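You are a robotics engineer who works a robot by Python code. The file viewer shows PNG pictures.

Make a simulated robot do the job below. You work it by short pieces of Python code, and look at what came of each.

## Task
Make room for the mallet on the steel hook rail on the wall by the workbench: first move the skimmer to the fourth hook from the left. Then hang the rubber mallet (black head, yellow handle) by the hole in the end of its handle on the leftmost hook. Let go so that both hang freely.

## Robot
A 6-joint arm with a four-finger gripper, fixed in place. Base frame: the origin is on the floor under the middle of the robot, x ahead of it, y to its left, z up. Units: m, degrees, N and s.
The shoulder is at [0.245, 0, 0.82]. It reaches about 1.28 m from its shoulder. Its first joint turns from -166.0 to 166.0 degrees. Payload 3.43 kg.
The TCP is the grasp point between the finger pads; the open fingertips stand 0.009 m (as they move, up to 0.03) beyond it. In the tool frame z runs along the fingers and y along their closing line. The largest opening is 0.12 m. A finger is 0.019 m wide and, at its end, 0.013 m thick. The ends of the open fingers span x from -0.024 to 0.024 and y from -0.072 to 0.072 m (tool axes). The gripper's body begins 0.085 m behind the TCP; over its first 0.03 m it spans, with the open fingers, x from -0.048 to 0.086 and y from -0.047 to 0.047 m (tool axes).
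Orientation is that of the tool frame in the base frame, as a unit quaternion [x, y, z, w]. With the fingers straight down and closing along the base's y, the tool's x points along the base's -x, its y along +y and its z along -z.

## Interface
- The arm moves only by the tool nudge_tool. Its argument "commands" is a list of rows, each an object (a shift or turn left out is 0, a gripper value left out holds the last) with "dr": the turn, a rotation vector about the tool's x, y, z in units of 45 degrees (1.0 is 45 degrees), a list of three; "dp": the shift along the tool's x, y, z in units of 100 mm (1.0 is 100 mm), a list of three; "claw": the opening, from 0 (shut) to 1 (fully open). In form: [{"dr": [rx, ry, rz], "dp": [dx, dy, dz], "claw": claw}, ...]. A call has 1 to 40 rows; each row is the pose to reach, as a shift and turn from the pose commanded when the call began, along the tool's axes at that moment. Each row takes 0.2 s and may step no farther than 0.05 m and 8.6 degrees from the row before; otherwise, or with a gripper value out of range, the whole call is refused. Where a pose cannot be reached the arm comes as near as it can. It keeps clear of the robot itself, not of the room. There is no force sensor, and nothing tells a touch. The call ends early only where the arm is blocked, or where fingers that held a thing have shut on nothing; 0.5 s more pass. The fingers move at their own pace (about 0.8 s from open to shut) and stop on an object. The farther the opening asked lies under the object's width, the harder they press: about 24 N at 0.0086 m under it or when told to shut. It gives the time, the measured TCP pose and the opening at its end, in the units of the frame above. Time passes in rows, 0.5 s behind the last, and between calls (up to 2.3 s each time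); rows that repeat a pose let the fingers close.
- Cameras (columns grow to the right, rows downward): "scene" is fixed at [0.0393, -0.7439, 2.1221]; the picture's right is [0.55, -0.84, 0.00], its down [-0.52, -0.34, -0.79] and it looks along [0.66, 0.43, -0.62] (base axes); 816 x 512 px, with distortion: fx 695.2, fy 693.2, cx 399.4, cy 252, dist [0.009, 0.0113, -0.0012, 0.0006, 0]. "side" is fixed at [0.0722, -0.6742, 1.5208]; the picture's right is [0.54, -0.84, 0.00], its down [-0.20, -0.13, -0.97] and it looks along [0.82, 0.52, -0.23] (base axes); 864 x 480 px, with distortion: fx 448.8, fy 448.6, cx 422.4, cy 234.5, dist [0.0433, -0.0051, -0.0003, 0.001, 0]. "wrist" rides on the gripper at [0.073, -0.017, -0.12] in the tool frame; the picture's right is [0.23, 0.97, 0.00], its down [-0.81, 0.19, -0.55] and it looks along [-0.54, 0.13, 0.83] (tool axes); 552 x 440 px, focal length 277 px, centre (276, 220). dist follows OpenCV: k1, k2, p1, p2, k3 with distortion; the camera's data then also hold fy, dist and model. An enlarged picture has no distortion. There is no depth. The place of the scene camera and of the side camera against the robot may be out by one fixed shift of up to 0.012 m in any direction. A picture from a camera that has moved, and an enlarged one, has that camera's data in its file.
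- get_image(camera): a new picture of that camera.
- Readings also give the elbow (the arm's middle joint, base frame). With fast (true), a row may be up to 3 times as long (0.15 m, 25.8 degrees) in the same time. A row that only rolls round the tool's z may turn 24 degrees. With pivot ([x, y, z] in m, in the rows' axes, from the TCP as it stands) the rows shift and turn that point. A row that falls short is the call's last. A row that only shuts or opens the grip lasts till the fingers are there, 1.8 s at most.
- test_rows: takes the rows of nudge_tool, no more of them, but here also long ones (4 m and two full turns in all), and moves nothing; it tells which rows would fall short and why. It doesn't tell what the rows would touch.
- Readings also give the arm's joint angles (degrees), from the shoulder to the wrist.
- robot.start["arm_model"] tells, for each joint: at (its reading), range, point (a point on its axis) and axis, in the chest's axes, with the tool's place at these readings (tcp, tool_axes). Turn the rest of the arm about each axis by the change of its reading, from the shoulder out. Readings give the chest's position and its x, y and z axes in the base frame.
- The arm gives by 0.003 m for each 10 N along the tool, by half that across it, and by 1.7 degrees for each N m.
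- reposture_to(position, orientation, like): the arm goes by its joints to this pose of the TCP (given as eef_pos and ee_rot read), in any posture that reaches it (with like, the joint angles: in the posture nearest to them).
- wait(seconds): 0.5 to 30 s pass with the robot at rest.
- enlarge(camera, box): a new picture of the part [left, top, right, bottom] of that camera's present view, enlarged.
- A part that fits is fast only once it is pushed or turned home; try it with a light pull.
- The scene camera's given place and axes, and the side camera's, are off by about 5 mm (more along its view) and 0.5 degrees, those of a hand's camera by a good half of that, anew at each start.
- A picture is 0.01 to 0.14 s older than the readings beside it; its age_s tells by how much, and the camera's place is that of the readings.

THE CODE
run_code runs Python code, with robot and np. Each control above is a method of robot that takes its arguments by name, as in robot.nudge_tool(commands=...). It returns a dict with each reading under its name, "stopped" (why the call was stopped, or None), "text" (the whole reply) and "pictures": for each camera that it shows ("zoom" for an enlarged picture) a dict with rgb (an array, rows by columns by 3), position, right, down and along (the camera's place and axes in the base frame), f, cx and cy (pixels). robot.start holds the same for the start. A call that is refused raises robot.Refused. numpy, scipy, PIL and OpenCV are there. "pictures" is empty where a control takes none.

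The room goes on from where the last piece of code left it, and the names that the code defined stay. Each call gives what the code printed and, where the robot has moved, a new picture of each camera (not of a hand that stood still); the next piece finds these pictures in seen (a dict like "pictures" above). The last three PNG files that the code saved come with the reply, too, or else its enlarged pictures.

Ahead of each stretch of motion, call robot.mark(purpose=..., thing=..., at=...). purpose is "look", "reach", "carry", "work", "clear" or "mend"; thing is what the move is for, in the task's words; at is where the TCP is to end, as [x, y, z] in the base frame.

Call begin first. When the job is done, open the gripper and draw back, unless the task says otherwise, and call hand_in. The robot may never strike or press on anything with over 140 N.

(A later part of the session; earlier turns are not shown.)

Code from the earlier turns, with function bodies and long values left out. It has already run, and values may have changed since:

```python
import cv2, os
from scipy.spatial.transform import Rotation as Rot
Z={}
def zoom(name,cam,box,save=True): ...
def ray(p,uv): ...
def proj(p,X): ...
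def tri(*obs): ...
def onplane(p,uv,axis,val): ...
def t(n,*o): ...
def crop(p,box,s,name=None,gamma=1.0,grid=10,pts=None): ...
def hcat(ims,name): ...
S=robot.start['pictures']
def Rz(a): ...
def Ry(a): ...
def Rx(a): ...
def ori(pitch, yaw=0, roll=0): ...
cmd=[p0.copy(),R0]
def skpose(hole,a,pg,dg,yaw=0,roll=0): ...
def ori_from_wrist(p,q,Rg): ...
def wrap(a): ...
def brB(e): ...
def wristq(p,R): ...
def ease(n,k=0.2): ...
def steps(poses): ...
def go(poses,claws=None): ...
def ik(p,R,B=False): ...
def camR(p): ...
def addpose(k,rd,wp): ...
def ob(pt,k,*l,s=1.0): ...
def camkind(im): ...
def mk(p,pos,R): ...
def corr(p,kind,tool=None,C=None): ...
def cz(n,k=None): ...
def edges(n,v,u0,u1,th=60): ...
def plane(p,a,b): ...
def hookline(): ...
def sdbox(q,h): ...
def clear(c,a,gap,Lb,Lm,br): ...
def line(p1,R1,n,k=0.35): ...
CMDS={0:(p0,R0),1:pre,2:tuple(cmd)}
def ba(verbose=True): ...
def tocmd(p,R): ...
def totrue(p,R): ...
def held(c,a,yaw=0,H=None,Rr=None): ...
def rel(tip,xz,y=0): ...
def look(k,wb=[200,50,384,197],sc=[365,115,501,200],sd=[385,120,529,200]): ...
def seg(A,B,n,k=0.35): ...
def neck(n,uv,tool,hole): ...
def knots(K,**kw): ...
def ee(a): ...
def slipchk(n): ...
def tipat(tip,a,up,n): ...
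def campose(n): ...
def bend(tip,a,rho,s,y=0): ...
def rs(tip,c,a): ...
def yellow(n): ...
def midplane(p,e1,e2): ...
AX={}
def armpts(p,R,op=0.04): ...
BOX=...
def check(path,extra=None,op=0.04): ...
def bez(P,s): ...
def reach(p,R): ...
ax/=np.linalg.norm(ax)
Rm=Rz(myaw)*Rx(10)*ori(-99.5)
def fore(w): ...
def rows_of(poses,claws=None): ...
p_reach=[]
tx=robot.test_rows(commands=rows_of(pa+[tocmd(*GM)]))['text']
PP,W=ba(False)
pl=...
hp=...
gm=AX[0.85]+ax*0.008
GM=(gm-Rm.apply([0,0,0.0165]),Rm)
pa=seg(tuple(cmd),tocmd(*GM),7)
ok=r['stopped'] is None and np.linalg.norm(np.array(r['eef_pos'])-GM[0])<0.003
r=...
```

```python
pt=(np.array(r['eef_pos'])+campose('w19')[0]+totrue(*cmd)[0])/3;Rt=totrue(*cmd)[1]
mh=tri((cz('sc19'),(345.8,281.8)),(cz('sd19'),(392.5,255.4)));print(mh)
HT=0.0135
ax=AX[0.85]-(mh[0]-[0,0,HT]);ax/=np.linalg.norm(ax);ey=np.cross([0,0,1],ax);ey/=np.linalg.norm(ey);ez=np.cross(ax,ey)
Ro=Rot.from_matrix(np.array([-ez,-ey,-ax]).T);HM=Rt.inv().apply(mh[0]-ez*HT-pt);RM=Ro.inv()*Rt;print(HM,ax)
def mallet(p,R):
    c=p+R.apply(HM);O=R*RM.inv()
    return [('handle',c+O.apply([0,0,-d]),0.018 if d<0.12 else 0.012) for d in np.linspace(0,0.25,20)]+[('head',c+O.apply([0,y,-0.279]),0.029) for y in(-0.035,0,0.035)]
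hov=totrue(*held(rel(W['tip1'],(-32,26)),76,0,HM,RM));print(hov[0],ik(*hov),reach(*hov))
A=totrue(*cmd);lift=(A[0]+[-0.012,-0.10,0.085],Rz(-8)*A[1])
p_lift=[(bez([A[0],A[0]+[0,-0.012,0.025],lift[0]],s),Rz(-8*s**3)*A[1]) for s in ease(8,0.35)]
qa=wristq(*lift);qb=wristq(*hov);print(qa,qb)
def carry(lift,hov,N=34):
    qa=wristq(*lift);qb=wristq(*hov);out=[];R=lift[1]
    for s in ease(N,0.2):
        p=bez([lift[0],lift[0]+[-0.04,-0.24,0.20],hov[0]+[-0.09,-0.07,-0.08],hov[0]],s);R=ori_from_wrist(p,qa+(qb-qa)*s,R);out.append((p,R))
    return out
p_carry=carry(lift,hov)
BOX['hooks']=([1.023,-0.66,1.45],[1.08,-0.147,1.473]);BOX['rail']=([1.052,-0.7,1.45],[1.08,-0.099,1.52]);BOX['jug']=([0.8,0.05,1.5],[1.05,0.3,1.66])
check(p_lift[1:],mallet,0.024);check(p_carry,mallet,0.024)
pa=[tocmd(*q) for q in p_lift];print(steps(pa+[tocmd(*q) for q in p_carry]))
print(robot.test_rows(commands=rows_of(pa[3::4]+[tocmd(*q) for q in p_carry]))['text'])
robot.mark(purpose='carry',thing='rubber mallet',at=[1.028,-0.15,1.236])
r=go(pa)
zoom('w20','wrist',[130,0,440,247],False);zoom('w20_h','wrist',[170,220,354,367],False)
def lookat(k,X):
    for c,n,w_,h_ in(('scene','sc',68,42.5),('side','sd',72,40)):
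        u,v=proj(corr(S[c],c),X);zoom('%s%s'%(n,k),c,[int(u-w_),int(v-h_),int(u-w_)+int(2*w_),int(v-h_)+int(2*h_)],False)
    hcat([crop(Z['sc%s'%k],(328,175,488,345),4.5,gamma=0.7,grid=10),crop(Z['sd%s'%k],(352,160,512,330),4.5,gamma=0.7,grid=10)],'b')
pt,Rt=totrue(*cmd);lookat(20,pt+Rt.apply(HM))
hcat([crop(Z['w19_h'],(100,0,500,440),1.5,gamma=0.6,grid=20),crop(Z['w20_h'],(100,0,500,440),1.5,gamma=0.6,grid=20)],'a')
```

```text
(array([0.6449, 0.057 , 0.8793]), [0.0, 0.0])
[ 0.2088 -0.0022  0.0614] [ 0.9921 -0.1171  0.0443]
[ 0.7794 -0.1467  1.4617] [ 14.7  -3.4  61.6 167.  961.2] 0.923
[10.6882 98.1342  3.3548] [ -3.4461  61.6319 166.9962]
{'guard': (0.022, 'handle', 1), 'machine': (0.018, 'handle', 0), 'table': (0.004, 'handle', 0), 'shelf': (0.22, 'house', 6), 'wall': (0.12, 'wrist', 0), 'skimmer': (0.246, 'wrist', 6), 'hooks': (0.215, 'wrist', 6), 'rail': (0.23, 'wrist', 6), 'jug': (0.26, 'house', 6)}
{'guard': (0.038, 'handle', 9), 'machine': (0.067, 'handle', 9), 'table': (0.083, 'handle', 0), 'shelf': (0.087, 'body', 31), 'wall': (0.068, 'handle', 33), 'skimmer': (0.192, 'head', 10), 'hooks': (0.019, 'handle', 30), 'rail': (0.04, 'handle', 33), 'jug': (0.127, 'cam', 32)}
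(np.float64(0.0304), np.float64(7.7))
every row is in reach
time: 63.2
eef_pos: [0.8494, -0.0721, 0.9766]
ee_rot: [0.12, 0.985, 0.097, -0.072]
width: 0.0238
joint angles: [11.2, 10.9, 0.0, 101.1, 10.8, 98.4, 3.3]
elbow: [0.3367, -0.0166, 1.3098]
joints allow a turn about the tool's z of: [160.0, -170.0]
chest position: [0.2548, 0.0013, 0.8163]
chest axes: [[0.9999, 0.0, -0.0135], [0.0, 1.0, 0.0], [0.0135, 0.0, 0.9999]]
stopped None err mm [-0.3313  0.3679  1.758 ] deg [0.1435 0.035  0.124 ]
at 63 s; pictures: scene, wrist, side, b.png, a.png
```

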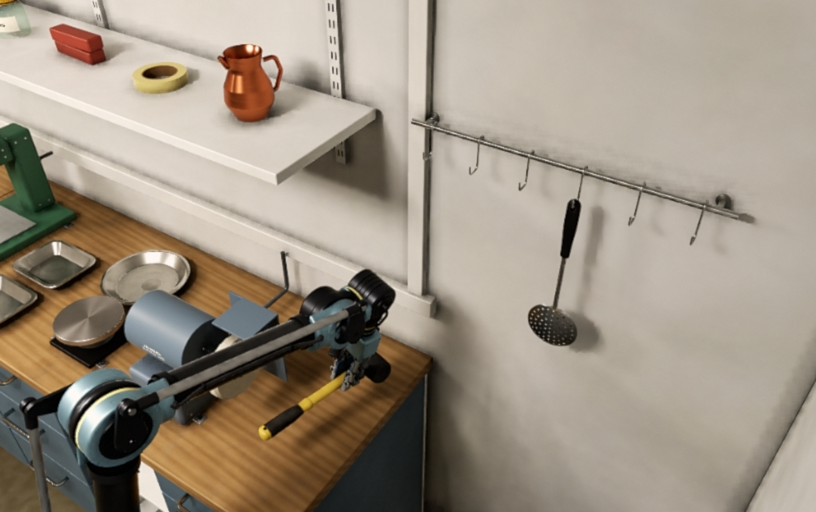

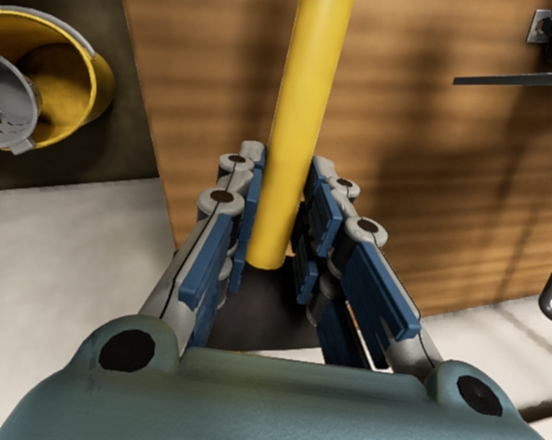

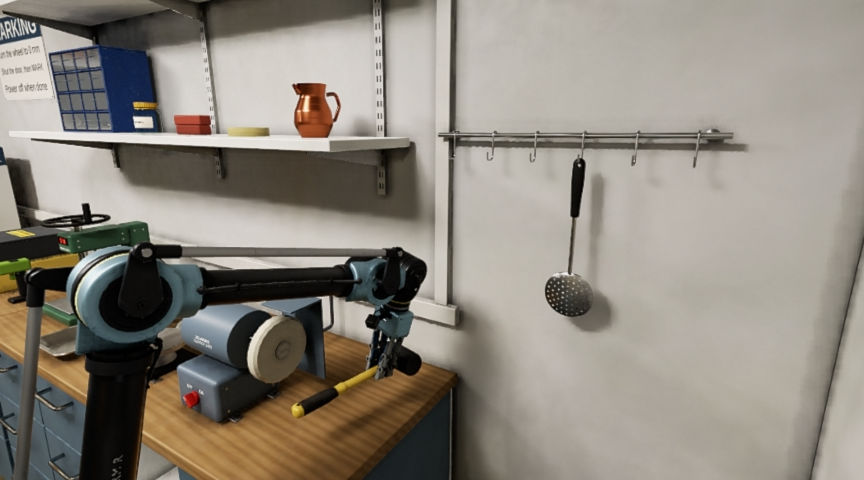

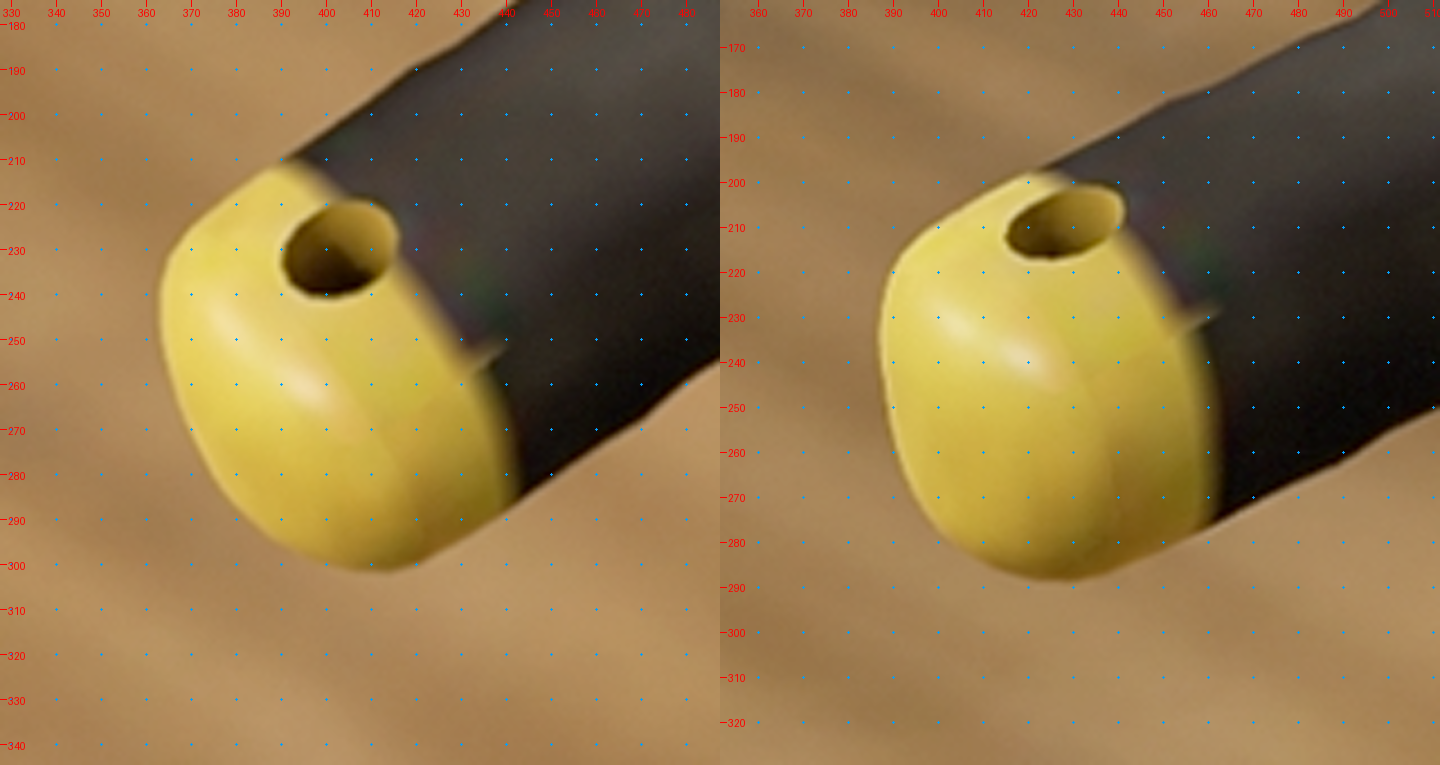

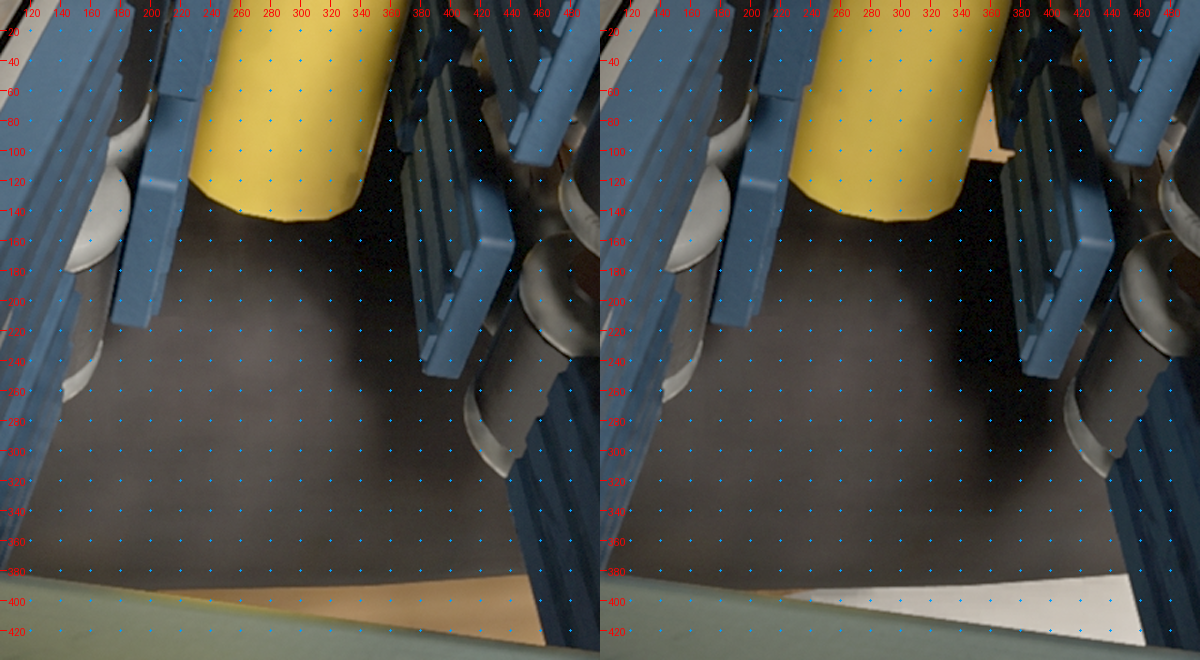

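```python
def carry(lift,hov,N=34):
    qa=wristq(*lift);qb=wristq(*hov);out=[];R=lift[1]
    for s in ease(N,0.2):
        p=bez([lift[0],lift[0]+[-0.03,-0.27,0.24],hov[0]+[-0.11,-0.06,-0.05],hov[0]],s);R=ori_from_wrist(p,qa+(qb-qa)*s,R);out.append((p,R))
    return out
p_carry=carry(totrue(*cmd),hov);check(p_carry,mallet,0.024)
pa=[tocmd(*q) for q in p_carry];print(steps(pa));tx=robot.test_rows(commands=rows_of(pa))['text'];print(tx)
if tx.startswith('every'):
    r=go(pa)
    zoom('w21','wrist',[130,0,440,247],False);zoom('w21_h','wrist',[170,220,354,367],False)
    pt,Rt=totrue(*cmd);lookat('21h',mallet(pt,Rt)[-3][1]);os.replace('b.png','c.png');lookat(21,pt+Rt.apply(HM))
    hcat([crop(Z['w20_h'],(100,0,500,440),1.5,gamma=0.6,grid=20),crop(Z['w21_h'],(100,0,500,440),1.5,gamma=0.6,grid=20)],'a')
    hcat([crop(Z['sc21h'],(200,80,600,440),2,gamma=0.55,grid=20),crop(Z['sd21h'],(220,70,620,430),2,gamma=0.55,grid=20)],'c')
```

```text
{'guard': (0.047, 'handle', 8), 'machine': (0.076, 'handle', 8), 'table': (0.083, 'handle', 0), 'shelf': (0.087, 'body', 31), 'wall': (0.068, 'handle', 33), 'skimmer': (0.184, 'head', 10), 'hooks': (0.02, 'handle', 31), 'rail': (0.04, 'handle', 33), 'jug': (0.127, 'cam', 32)}
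(np.float64(0.0314), np.float64(7.8))
every row is in reach
time: 70.3
eef_pos: [0.781, -0.1464, 1.4608]
ee_rot: [0.971, -0.006, 0.222, 0.087]
width: 0.0238
joint angles: [14.5, 10.2, 0.0, 31.8, -3.6, 61.9, 167.2]
elbow: [0.3288, -0.0245, 1.3079]
joints allow a turn about the tool's z of: [0.0, -340.0]
chest position: [0.2548, 0.0013, 0.8163]
chest axes: [[0.9999, 0.0, -0.0136], [0.0, 1.0, 0.0001], [0.0136, -0.0001, 0.9999]]
stopped None err mm [-0.8045  0.7107  0.4308] deg [0.0801 0.1596 0.0029]
at 70 s; pictures: scene, wrist, side, b.png, a.png, c.png
```

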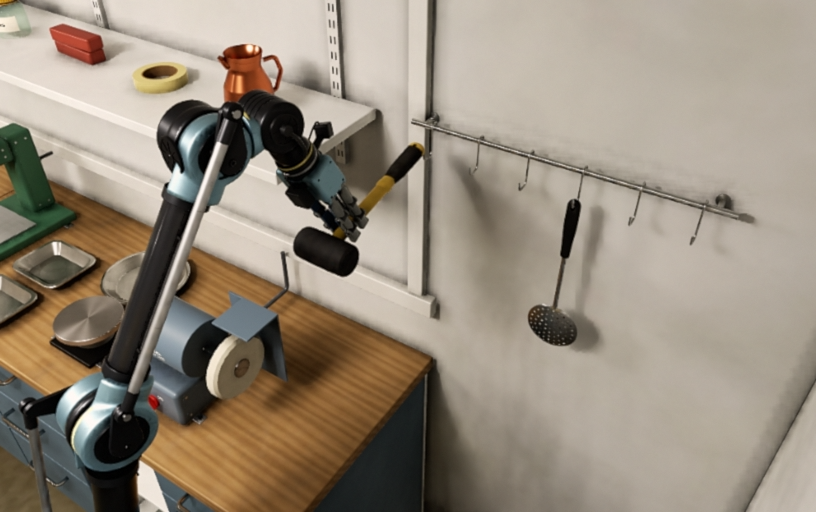

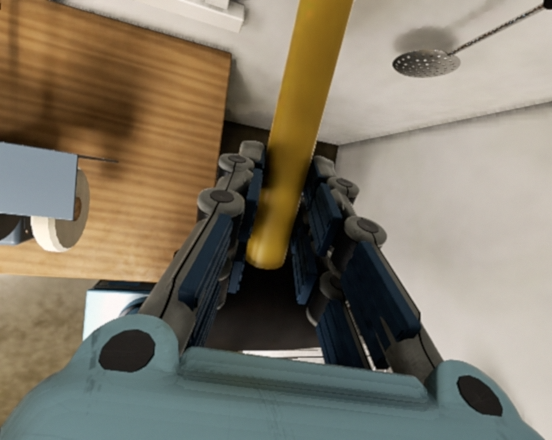

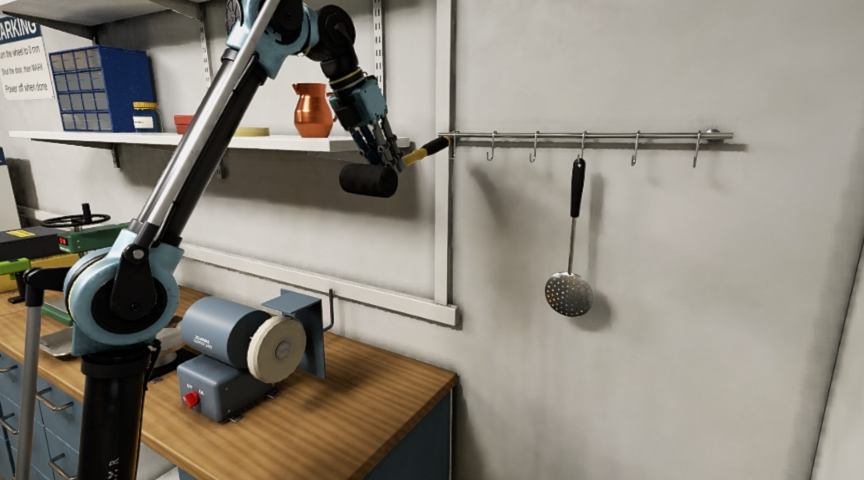

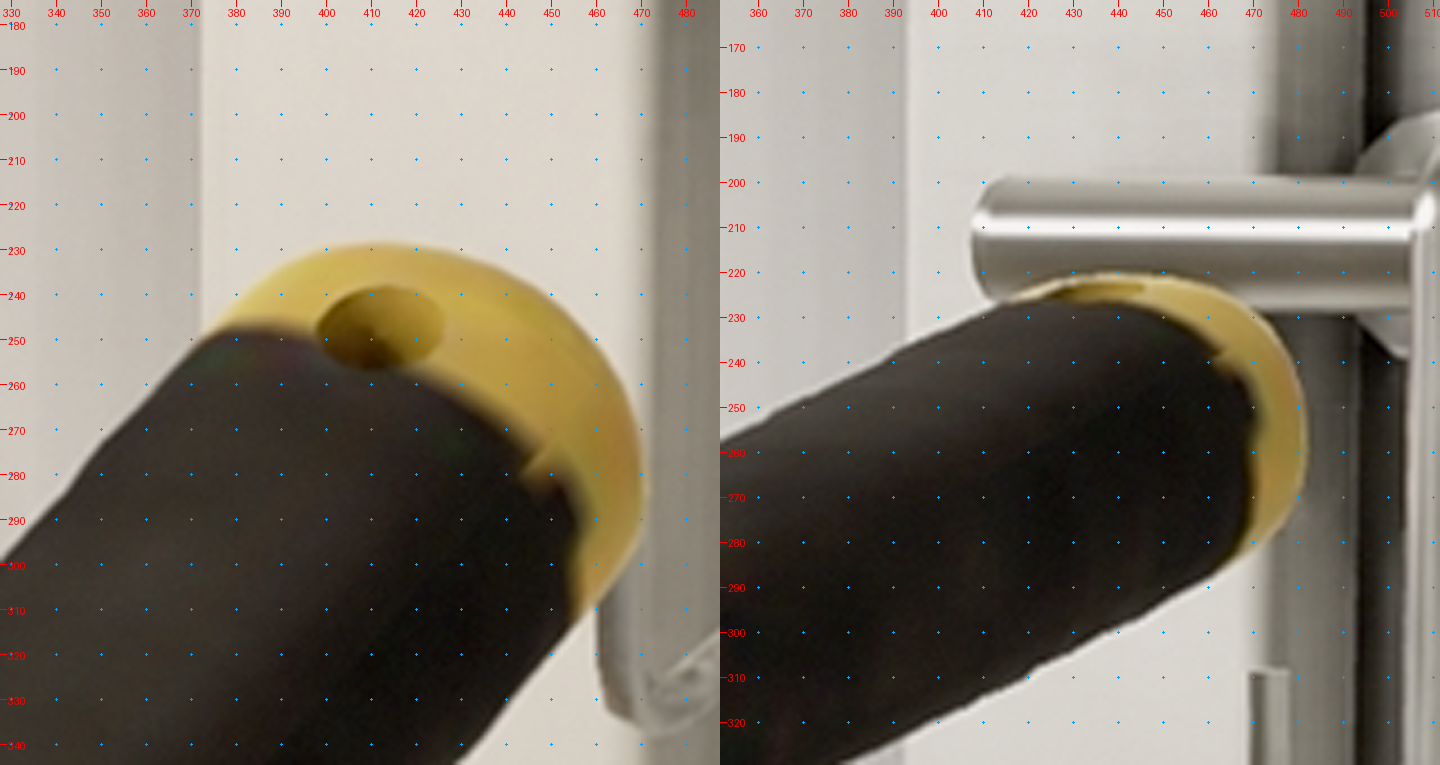

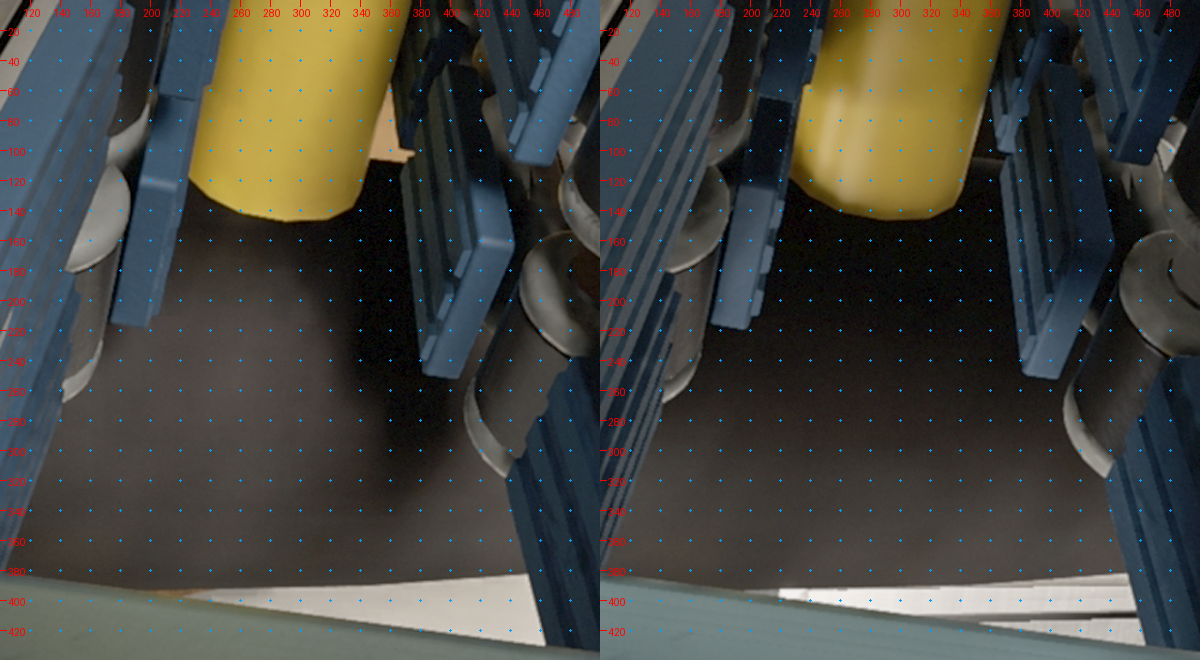

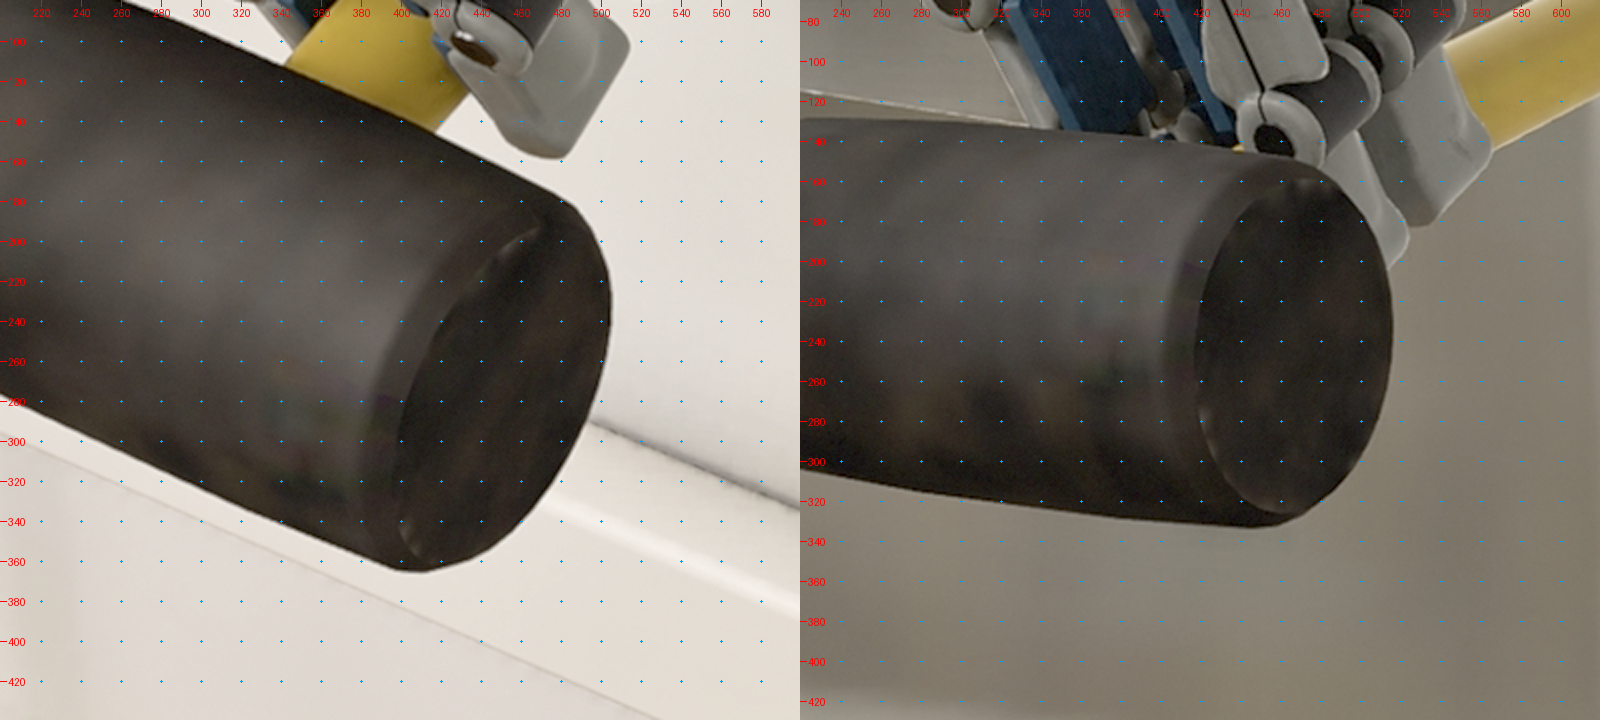

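```python
tip1=tri((cz('sc11_h1'),(351.7,224)),(cz('sd11_h1'),(383.8,183)));print(tip1,W['tip1']);tip1=tip1[0]
h=tri((cz('sc21'),(412.5,248)),(cz('sd21'),(436,225.3)));print(h,(h[0]-tip1)*1000)
f=tri((cz('sc21h'),(451,279)),(cz('sd21h'),(466.5,242.5)));print(f)
pt,Rt=totrue(*cmd);O=Rt*RM.inv();print(O.as_euler('ZYZ',degrees=True))
print('face in obj',O.inv().apply(f[0]-h[0]),'on table',Ro.inv().apply(W['m_face']-mh[0]))
sm=tri((cz('sc21'),(447,278)),(cz('sd21'),(462.5,238.5)))[0];sm0=tri((cz('sc19'),(378,301)),(cz('sd19'),(423,274)))[0]
print('seam',O.inv().apply(sm-h[0]),Ro.inv().apply(sm0-mh[0]))
U=O.apply([0,0,1])
for nm,pts in(('sc21',[(377,246),(368,257),(459,308),(451,319)]),('sd21',[(412,227),(400,232),(460,287),(445,296)])):
    for q in pts:
        o,d=ray(cz(nm),np.array(q)+.5);n=np.cross(d,U);n/=np.linalg.norm(n);print(nm,q,O.inv().apply(n),round(1000*(o-h[0])@n,1))
P=[]
for q in[(398,249),(426,246),(414,238.3),(410,256.7),(403,241.5),(421,253.5),(423,241),(401,254)]:
    o,d=ray(cz('sc21'),np.array(q)+.5);N_=O.apply([1,0,0]);P.append(O.inv().apply(o+d*((h[0]-o)@N_)/(d@N_)-h[0])*1000)
print(np.round(P,1))
c21=h[0]+O.apply([HT,0,0]);print((c21-tip1)*1000)
for a in(76,78,80):
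    q=totrue(*held(rel(tip1,(-2,18)),a,0,HM,RM));print(a,reach(*q),ik(*q),robot.test_rows(commands=rows_of([tocmd(*q)]))['text'])
```

```text
(array([ 1.0252, -0.1497,  1.4725]), [0.1, 0.1]) [ 1.026  -0.1495  1.4723]
(array([ 0.989 , -0.1526,  1.5055]), [0.2, 0.2]) [-36.2416  -2.843   32.9429]
(array([ 0.7203, -0.1989,  1.4315]), [0.3, 0.3])
[ 0. 76.  0.]
face in obj [ 0.0067 -0.0463 -0.2786] on table [ 0.0121  0.0504 -0.2773]
seam [ 0.0038 -0.0138 -0.004 ] [ 0.0041  0.013  -0.0035]
sc21 (377, 246) [ 0.584  -0.8117 -0.    ] -8.6
sc21 (368, 257) [ 0.584  -0.8118  0.    ] -8.5
sc21 (459, 308) [ 0.5592 -0.8291  0.    ] 22.6
sc21 (451, 319) [ 0.559  -0.8292 -0.    ] 22.9
sd21 (412, 227) [ 0.9083 -0.4183 -0.    ] -3.4
sd21 (400, 232) [ 0.9086 -0.4176 -0.    ] -3.9
sd21 (460, 287) [ 0.8866 -0.4626  0.    ] 25.1
sd21 (445, 296) [ 0.8866 -0.4626  0.    ] 25.1
[[ 0.   3.9 -2.4]
 [ 0.  -3.4  2.3]
 [ 0.   1.9  3.8]
 [-0.  -1.4 -3.9]
 [-0.   4.2  1.2]
 [-0.  -3.8 -1.3]
 [ 0.  -1.4  3.8]
 [-0.   1.8 -4. ]]
[-32.9756  -2.843   19.8439]
76 0.926 [ 13.8  -3.9  61.7 168.  967.4] every row is in reach
78 0.939 [ 13.6  -4.4  63.6 168.1 980.1] every row is in reach
80 0.951 [ 13.4  -4.9  65.6 168.1 992.8] would fall short: row 1 (row 1: joint 3 at its end (1 is at the shoulder); short by 0.015 m and 2.0 degrees; no clear posture reaches the last pose from here; it does with the tool turned by [-1.0, -15.0, 3.0] degrees about the base axes)
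at 70 s; pictures: scene, wrist, side
```

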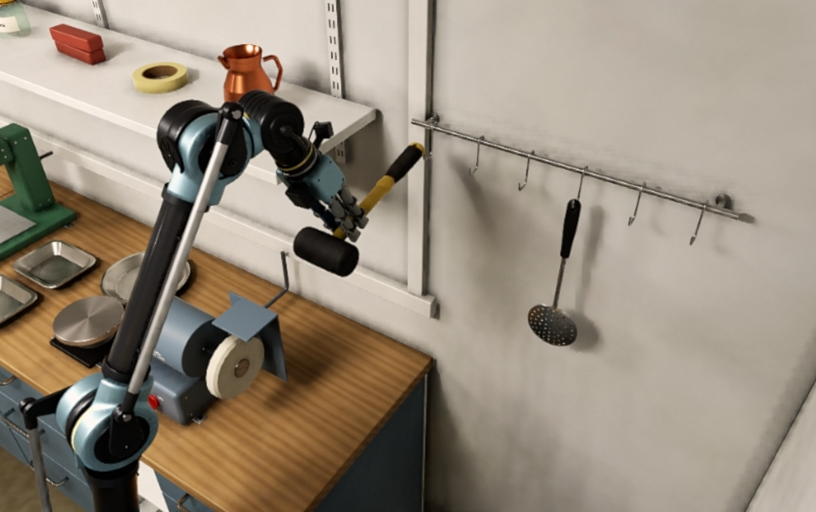

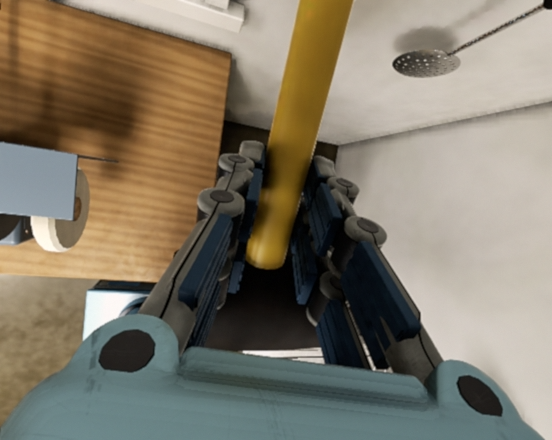

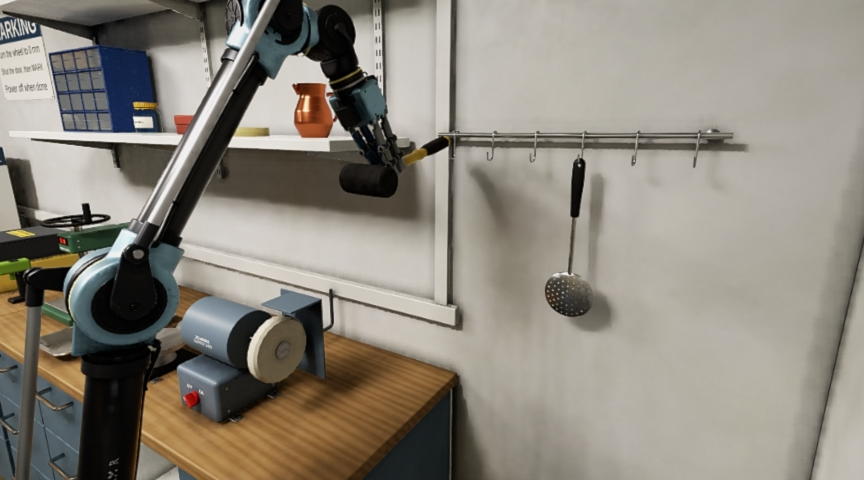

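```python
print(tri((cz('sc_h1'),(143.5,283.7)),(cz('sd_h1'),(175,272.8))),tri((cz('sc11_h1'),(351.7,223.9)),(cz('sd11_h1'),(383.8,183.1))))
HT=0.0123
RM=(Rz(-0.8)*Ry(77.3)).inv()*Rt;O=Rt*RM.inv();c21=h[0]+O.apply([HT,0,0]);HM=Rt.inv().apply(c21-pt)
MK=dict(H=HM,Rr=RM)
K=[(0,77.3,c21,-0.8),(3,77.8,rel(tip1,(-16,21),-1.2),-0.4),(6,78.4,rel(tip1,(-4,18.5)),0),(8,78.5,rel(tip1,(-2.8,15.5)),0)]
pa=knots(K,**MK);tx=robot.test_rows(commands=rows_of(pa))['text'];print(tx)
def shaft(n):
    a=Z[n]['rgb'].astype(float);g=(a[...,0]+a[...,1])/2-a[...,2];out=[]
    for v in(10,120):
        row=g[v-2:v+3].mean(0);m=np.median(row[int(345-0.2*v)-15:int(345-0.2*v)+15]);u=np.where(row[260:420]>m*0.55)[0]+260;out+=[u.min(),u.max()]
    print(n,out)
def look1(k,v0=0):
    look(k,wb=[130,0,440,247]);zoom('w%d_h'%k,'wrist',[170,220,354,367],False);shaft('w%d'%k)
    hcat([crop(Z['sc%d'%k],(290,115+v0,430,275+v0),5,gamma=0.7,grid=10),crop(Z['sd%d'%k],(315,90+v0,455,250+v0),5,gamma=0.7,grid=10)],'b')
if tx.startswith('every'):
    r=go(pa);shaft('w21');look1(22)
```

```text
(array([ 1.0258, -0.1495,  1.4723]), [0.0, 0.0]) (array([ 1.0254, -0.1497,  1.4725]), [0.1, 0.1])
every row is in reach
time: 72.9
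eef_pos: [0.809, -0.1478, 1.4603]
ee_rot: [0.973, -0.001, 0.215, 0.087]
width: 0.0238
joint angles: [13.6, 17.3, 0.0, 27.5, -4.1, 62.7, 167.5]
elbow: [0.3862, -0.032, 1.2959]
joints allow a turn about the tool's z of: [0.0, -340.0]
chest position: [0.2548, 0.0013, 0.8163]
chest axes: [[0.9999, 0.0, -0.0136], [0.0, 1.0, 0.0], [0.0136, 0.0, 0.9999]]
stopped None err mm [-2.8601 -0.601   0.9801] deg [-0.0352 -0.1619 -0.3077]
w21 [np.int64(299), np.int64(395), np.int64(275), np.int64(365)]
w22 [np.int64(299), np.int64(395), np.int64(275), np.int64(365)]
at 73 s; pictures: scene, wrist, side, b.png
```

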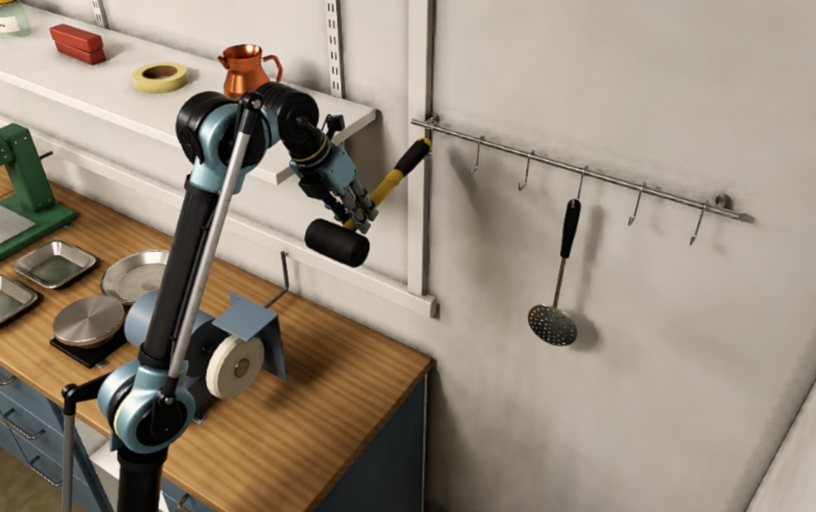

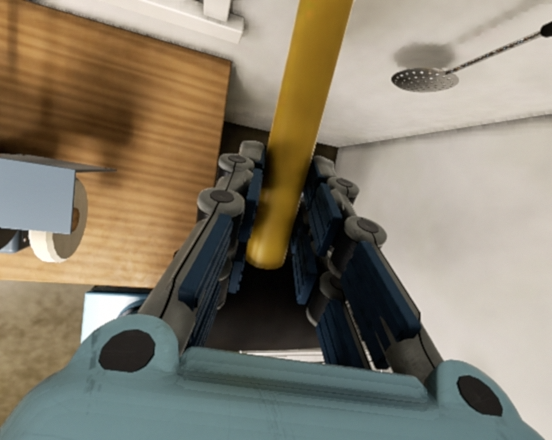

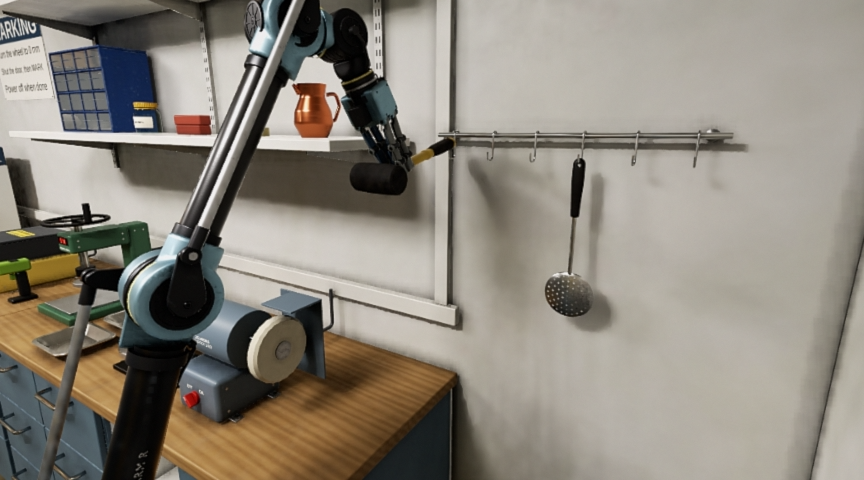

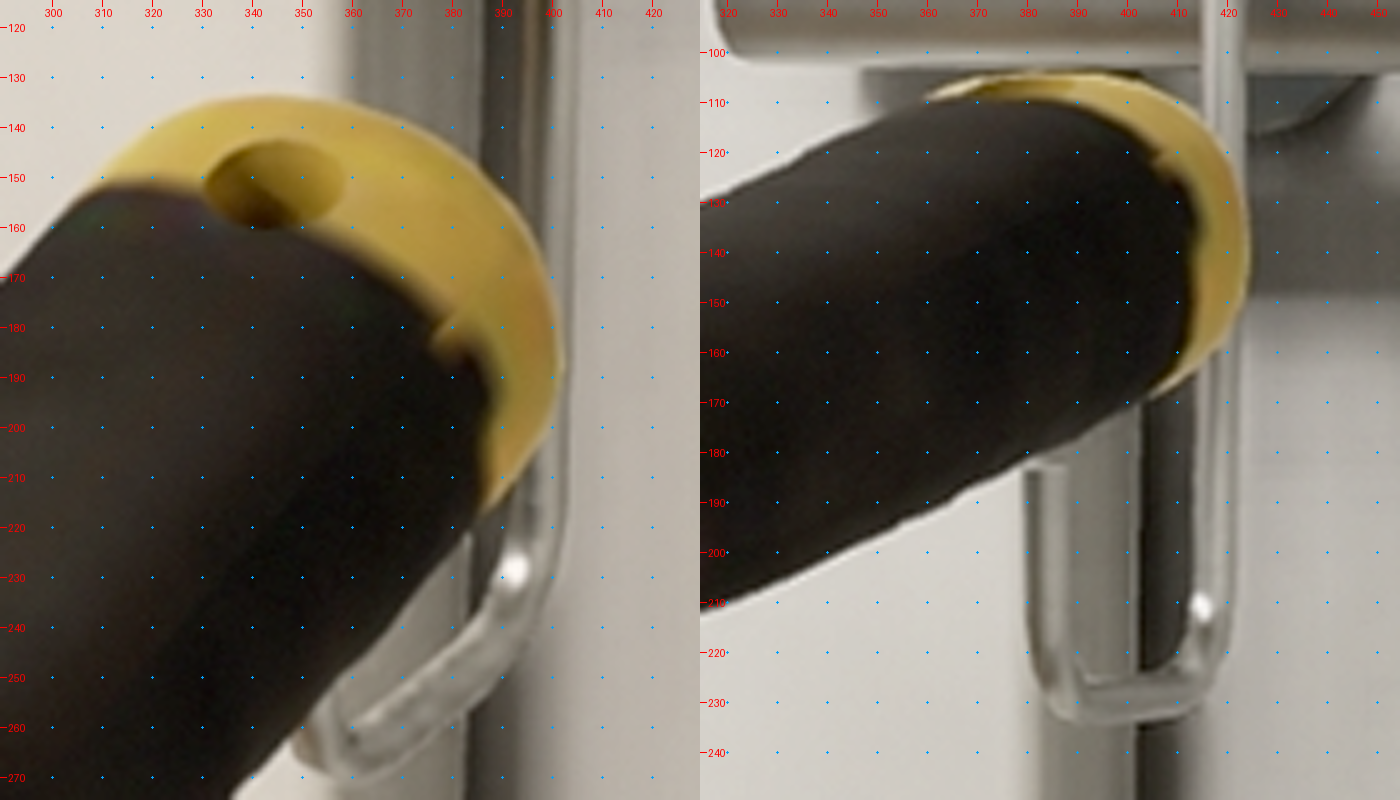

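```python
tip1=np.array([1.0256,-0.1496,1.4724])
def meas(k,a,b,ang):
    h=tri((cz('sc%d'%k),np.array(a)+.5),(cz('sd%d'%k),np.array(b)+.5));pt,Rt=totrue(*cmd);O=Rt*RM.inv();c=h[0]+O.apply([HT,0,0])
    print('mid',np.round((c-tip1)*1000,1),h[1],'aim',np.round((pt+Rt.apply(MK['H'])-tip1)*1000,1),rs(tip1,c,ang));return c
def adopt(c):
    pt,Rt=totrue(*cmd);MK['H']=Rt.inv().apply(c-pt)
c22=meas(22,(344.5,151.5),(378.5,107.3),78.5)
assert np.linalg.norm(c22-K[-1][2])<0.004
adopt(c22)
K=[(0,78.5,c22,0),(2,78.5,rel(tip1,(-2.5,13)),0),(5,78.7,rel(tip1,(-1.6,7)),0),(8,79,rel(tip1,(-0.8,0.5)),0),(10,79,rel(tip1,(-0.4,-2.5)),0)]
r=go(knots(K,**MK));look1(23,40)
```

```text
mid [-4.9 -1.5 17.4] [0.1, 0.1] aim [-3.2 -0.1 15.6] rho 5.9 s -32.0 y -1.5
time: 75.3
eef_pos: [0.8136, -0.146, 1.4408]
ee_rot: [0.974, 0.0, 0.21, 0.086]
width: 0.0238
joint angles: [13.3, 12.3, 0.0, 34.9, -4.2, 63.4, 167.8]
elbow: [0.3461, -0.0238, 1.3069]
joints allow a turn about the tool's z of: [0.0, -340.0]
chest position: [0.2547, 0.0013, 0.8163]
chest axes: [[0.9999, 0.0, -0.0135], [0.0, 1.0, 0.0], [0.0135, 0.0, 0.9999]]
stopped None err mm [-2.5222 -0.227  -0.4518] deg [ 0.0597 -0.0699 -0.2208]
w23 [np.int64(299), np.int64(395), np.int64(276), np.int64(365)]
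at 75 s; pictures: scene, wrist, side, b.png
```

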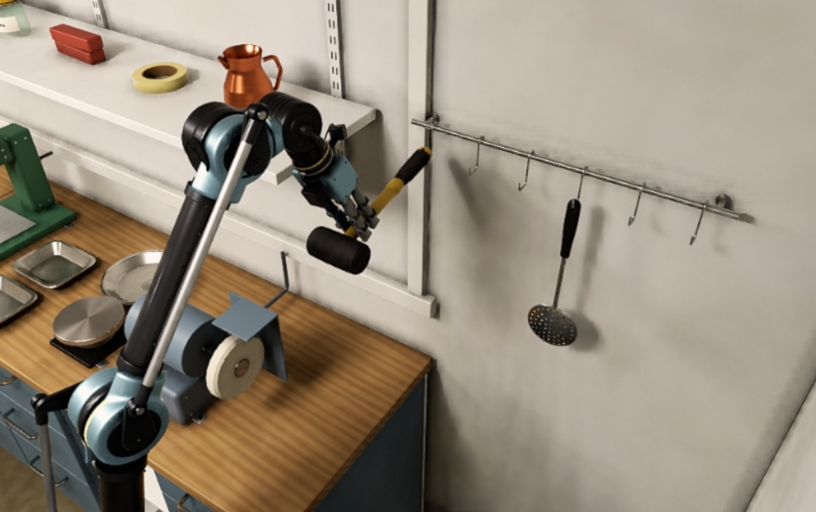

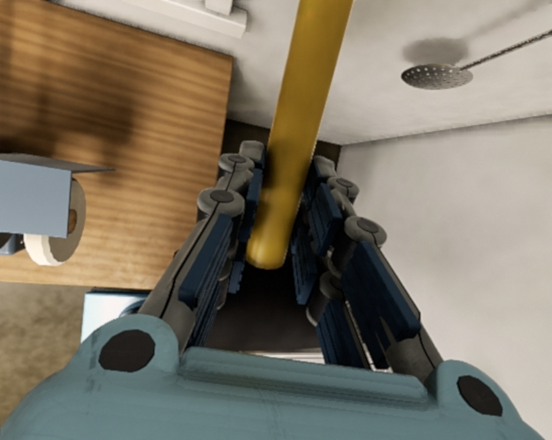

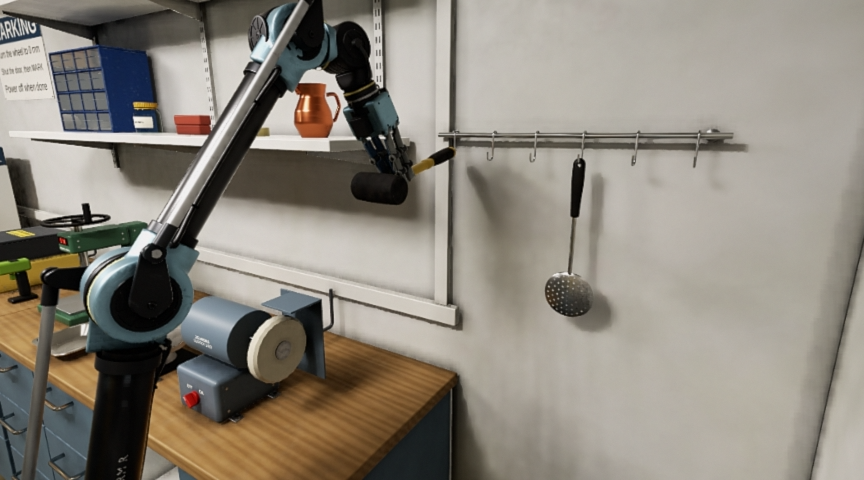

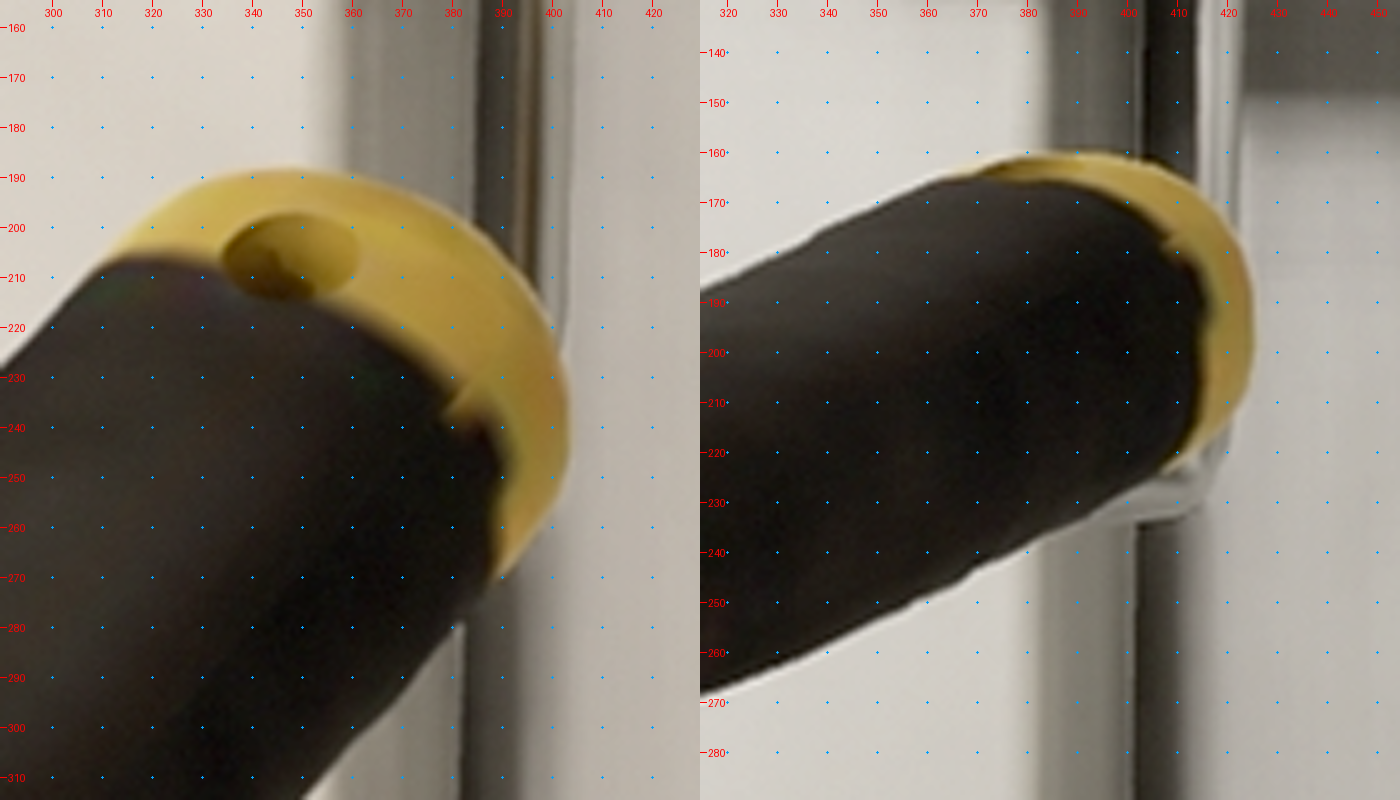

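```python
c23=meas(23,(347.5,205.8),(381,163.3),79);adopt(c23)
K=[(0,79,c23,0),(3,78,rel(tip1,(0.3,-7)),0),(7,75,rel(tip1,(0.9,-10.5)),0)]
r=go(knots(K,**MK));look1(24,60)
```

```text
mid [-0.5 -0.3 -4.3] [0.2, 0.2] aim [-0.4  0.  -2.5] rho 6.0 s -9.8 y -0.3
time: 77.2
eef_pos: [0.8171, -0.1451, 1.4211]
ee_rot: [0.966, -0.002, 0.244, 0.086]
width: 0.0238
joint angles: [13.5, 5.7, 0.0, 42.6, -3.3, 59.4, 167.7]
elbow: [0.2941, -0.0096, 1.3159]
joints allow a turn about the tool's z of: [0.0, -340.0]
chest position: [0.2547, 0.0013, 0.8163]
chest axes: [[0.9999, 0.0, -0.0135], [0.0, 1.0, 0.0], [0.0135, 0.0, 0.9999]]
stopped None err mm [-2.6701  0.4472  0.6864] deg [ 0.0411 -0.0772 -0.1114]
w24 [np.int64(300), np.int64(396), np.int64(276), np.int64(366)]
at 77 s; pictures: scene, wrist, side, b.png
```

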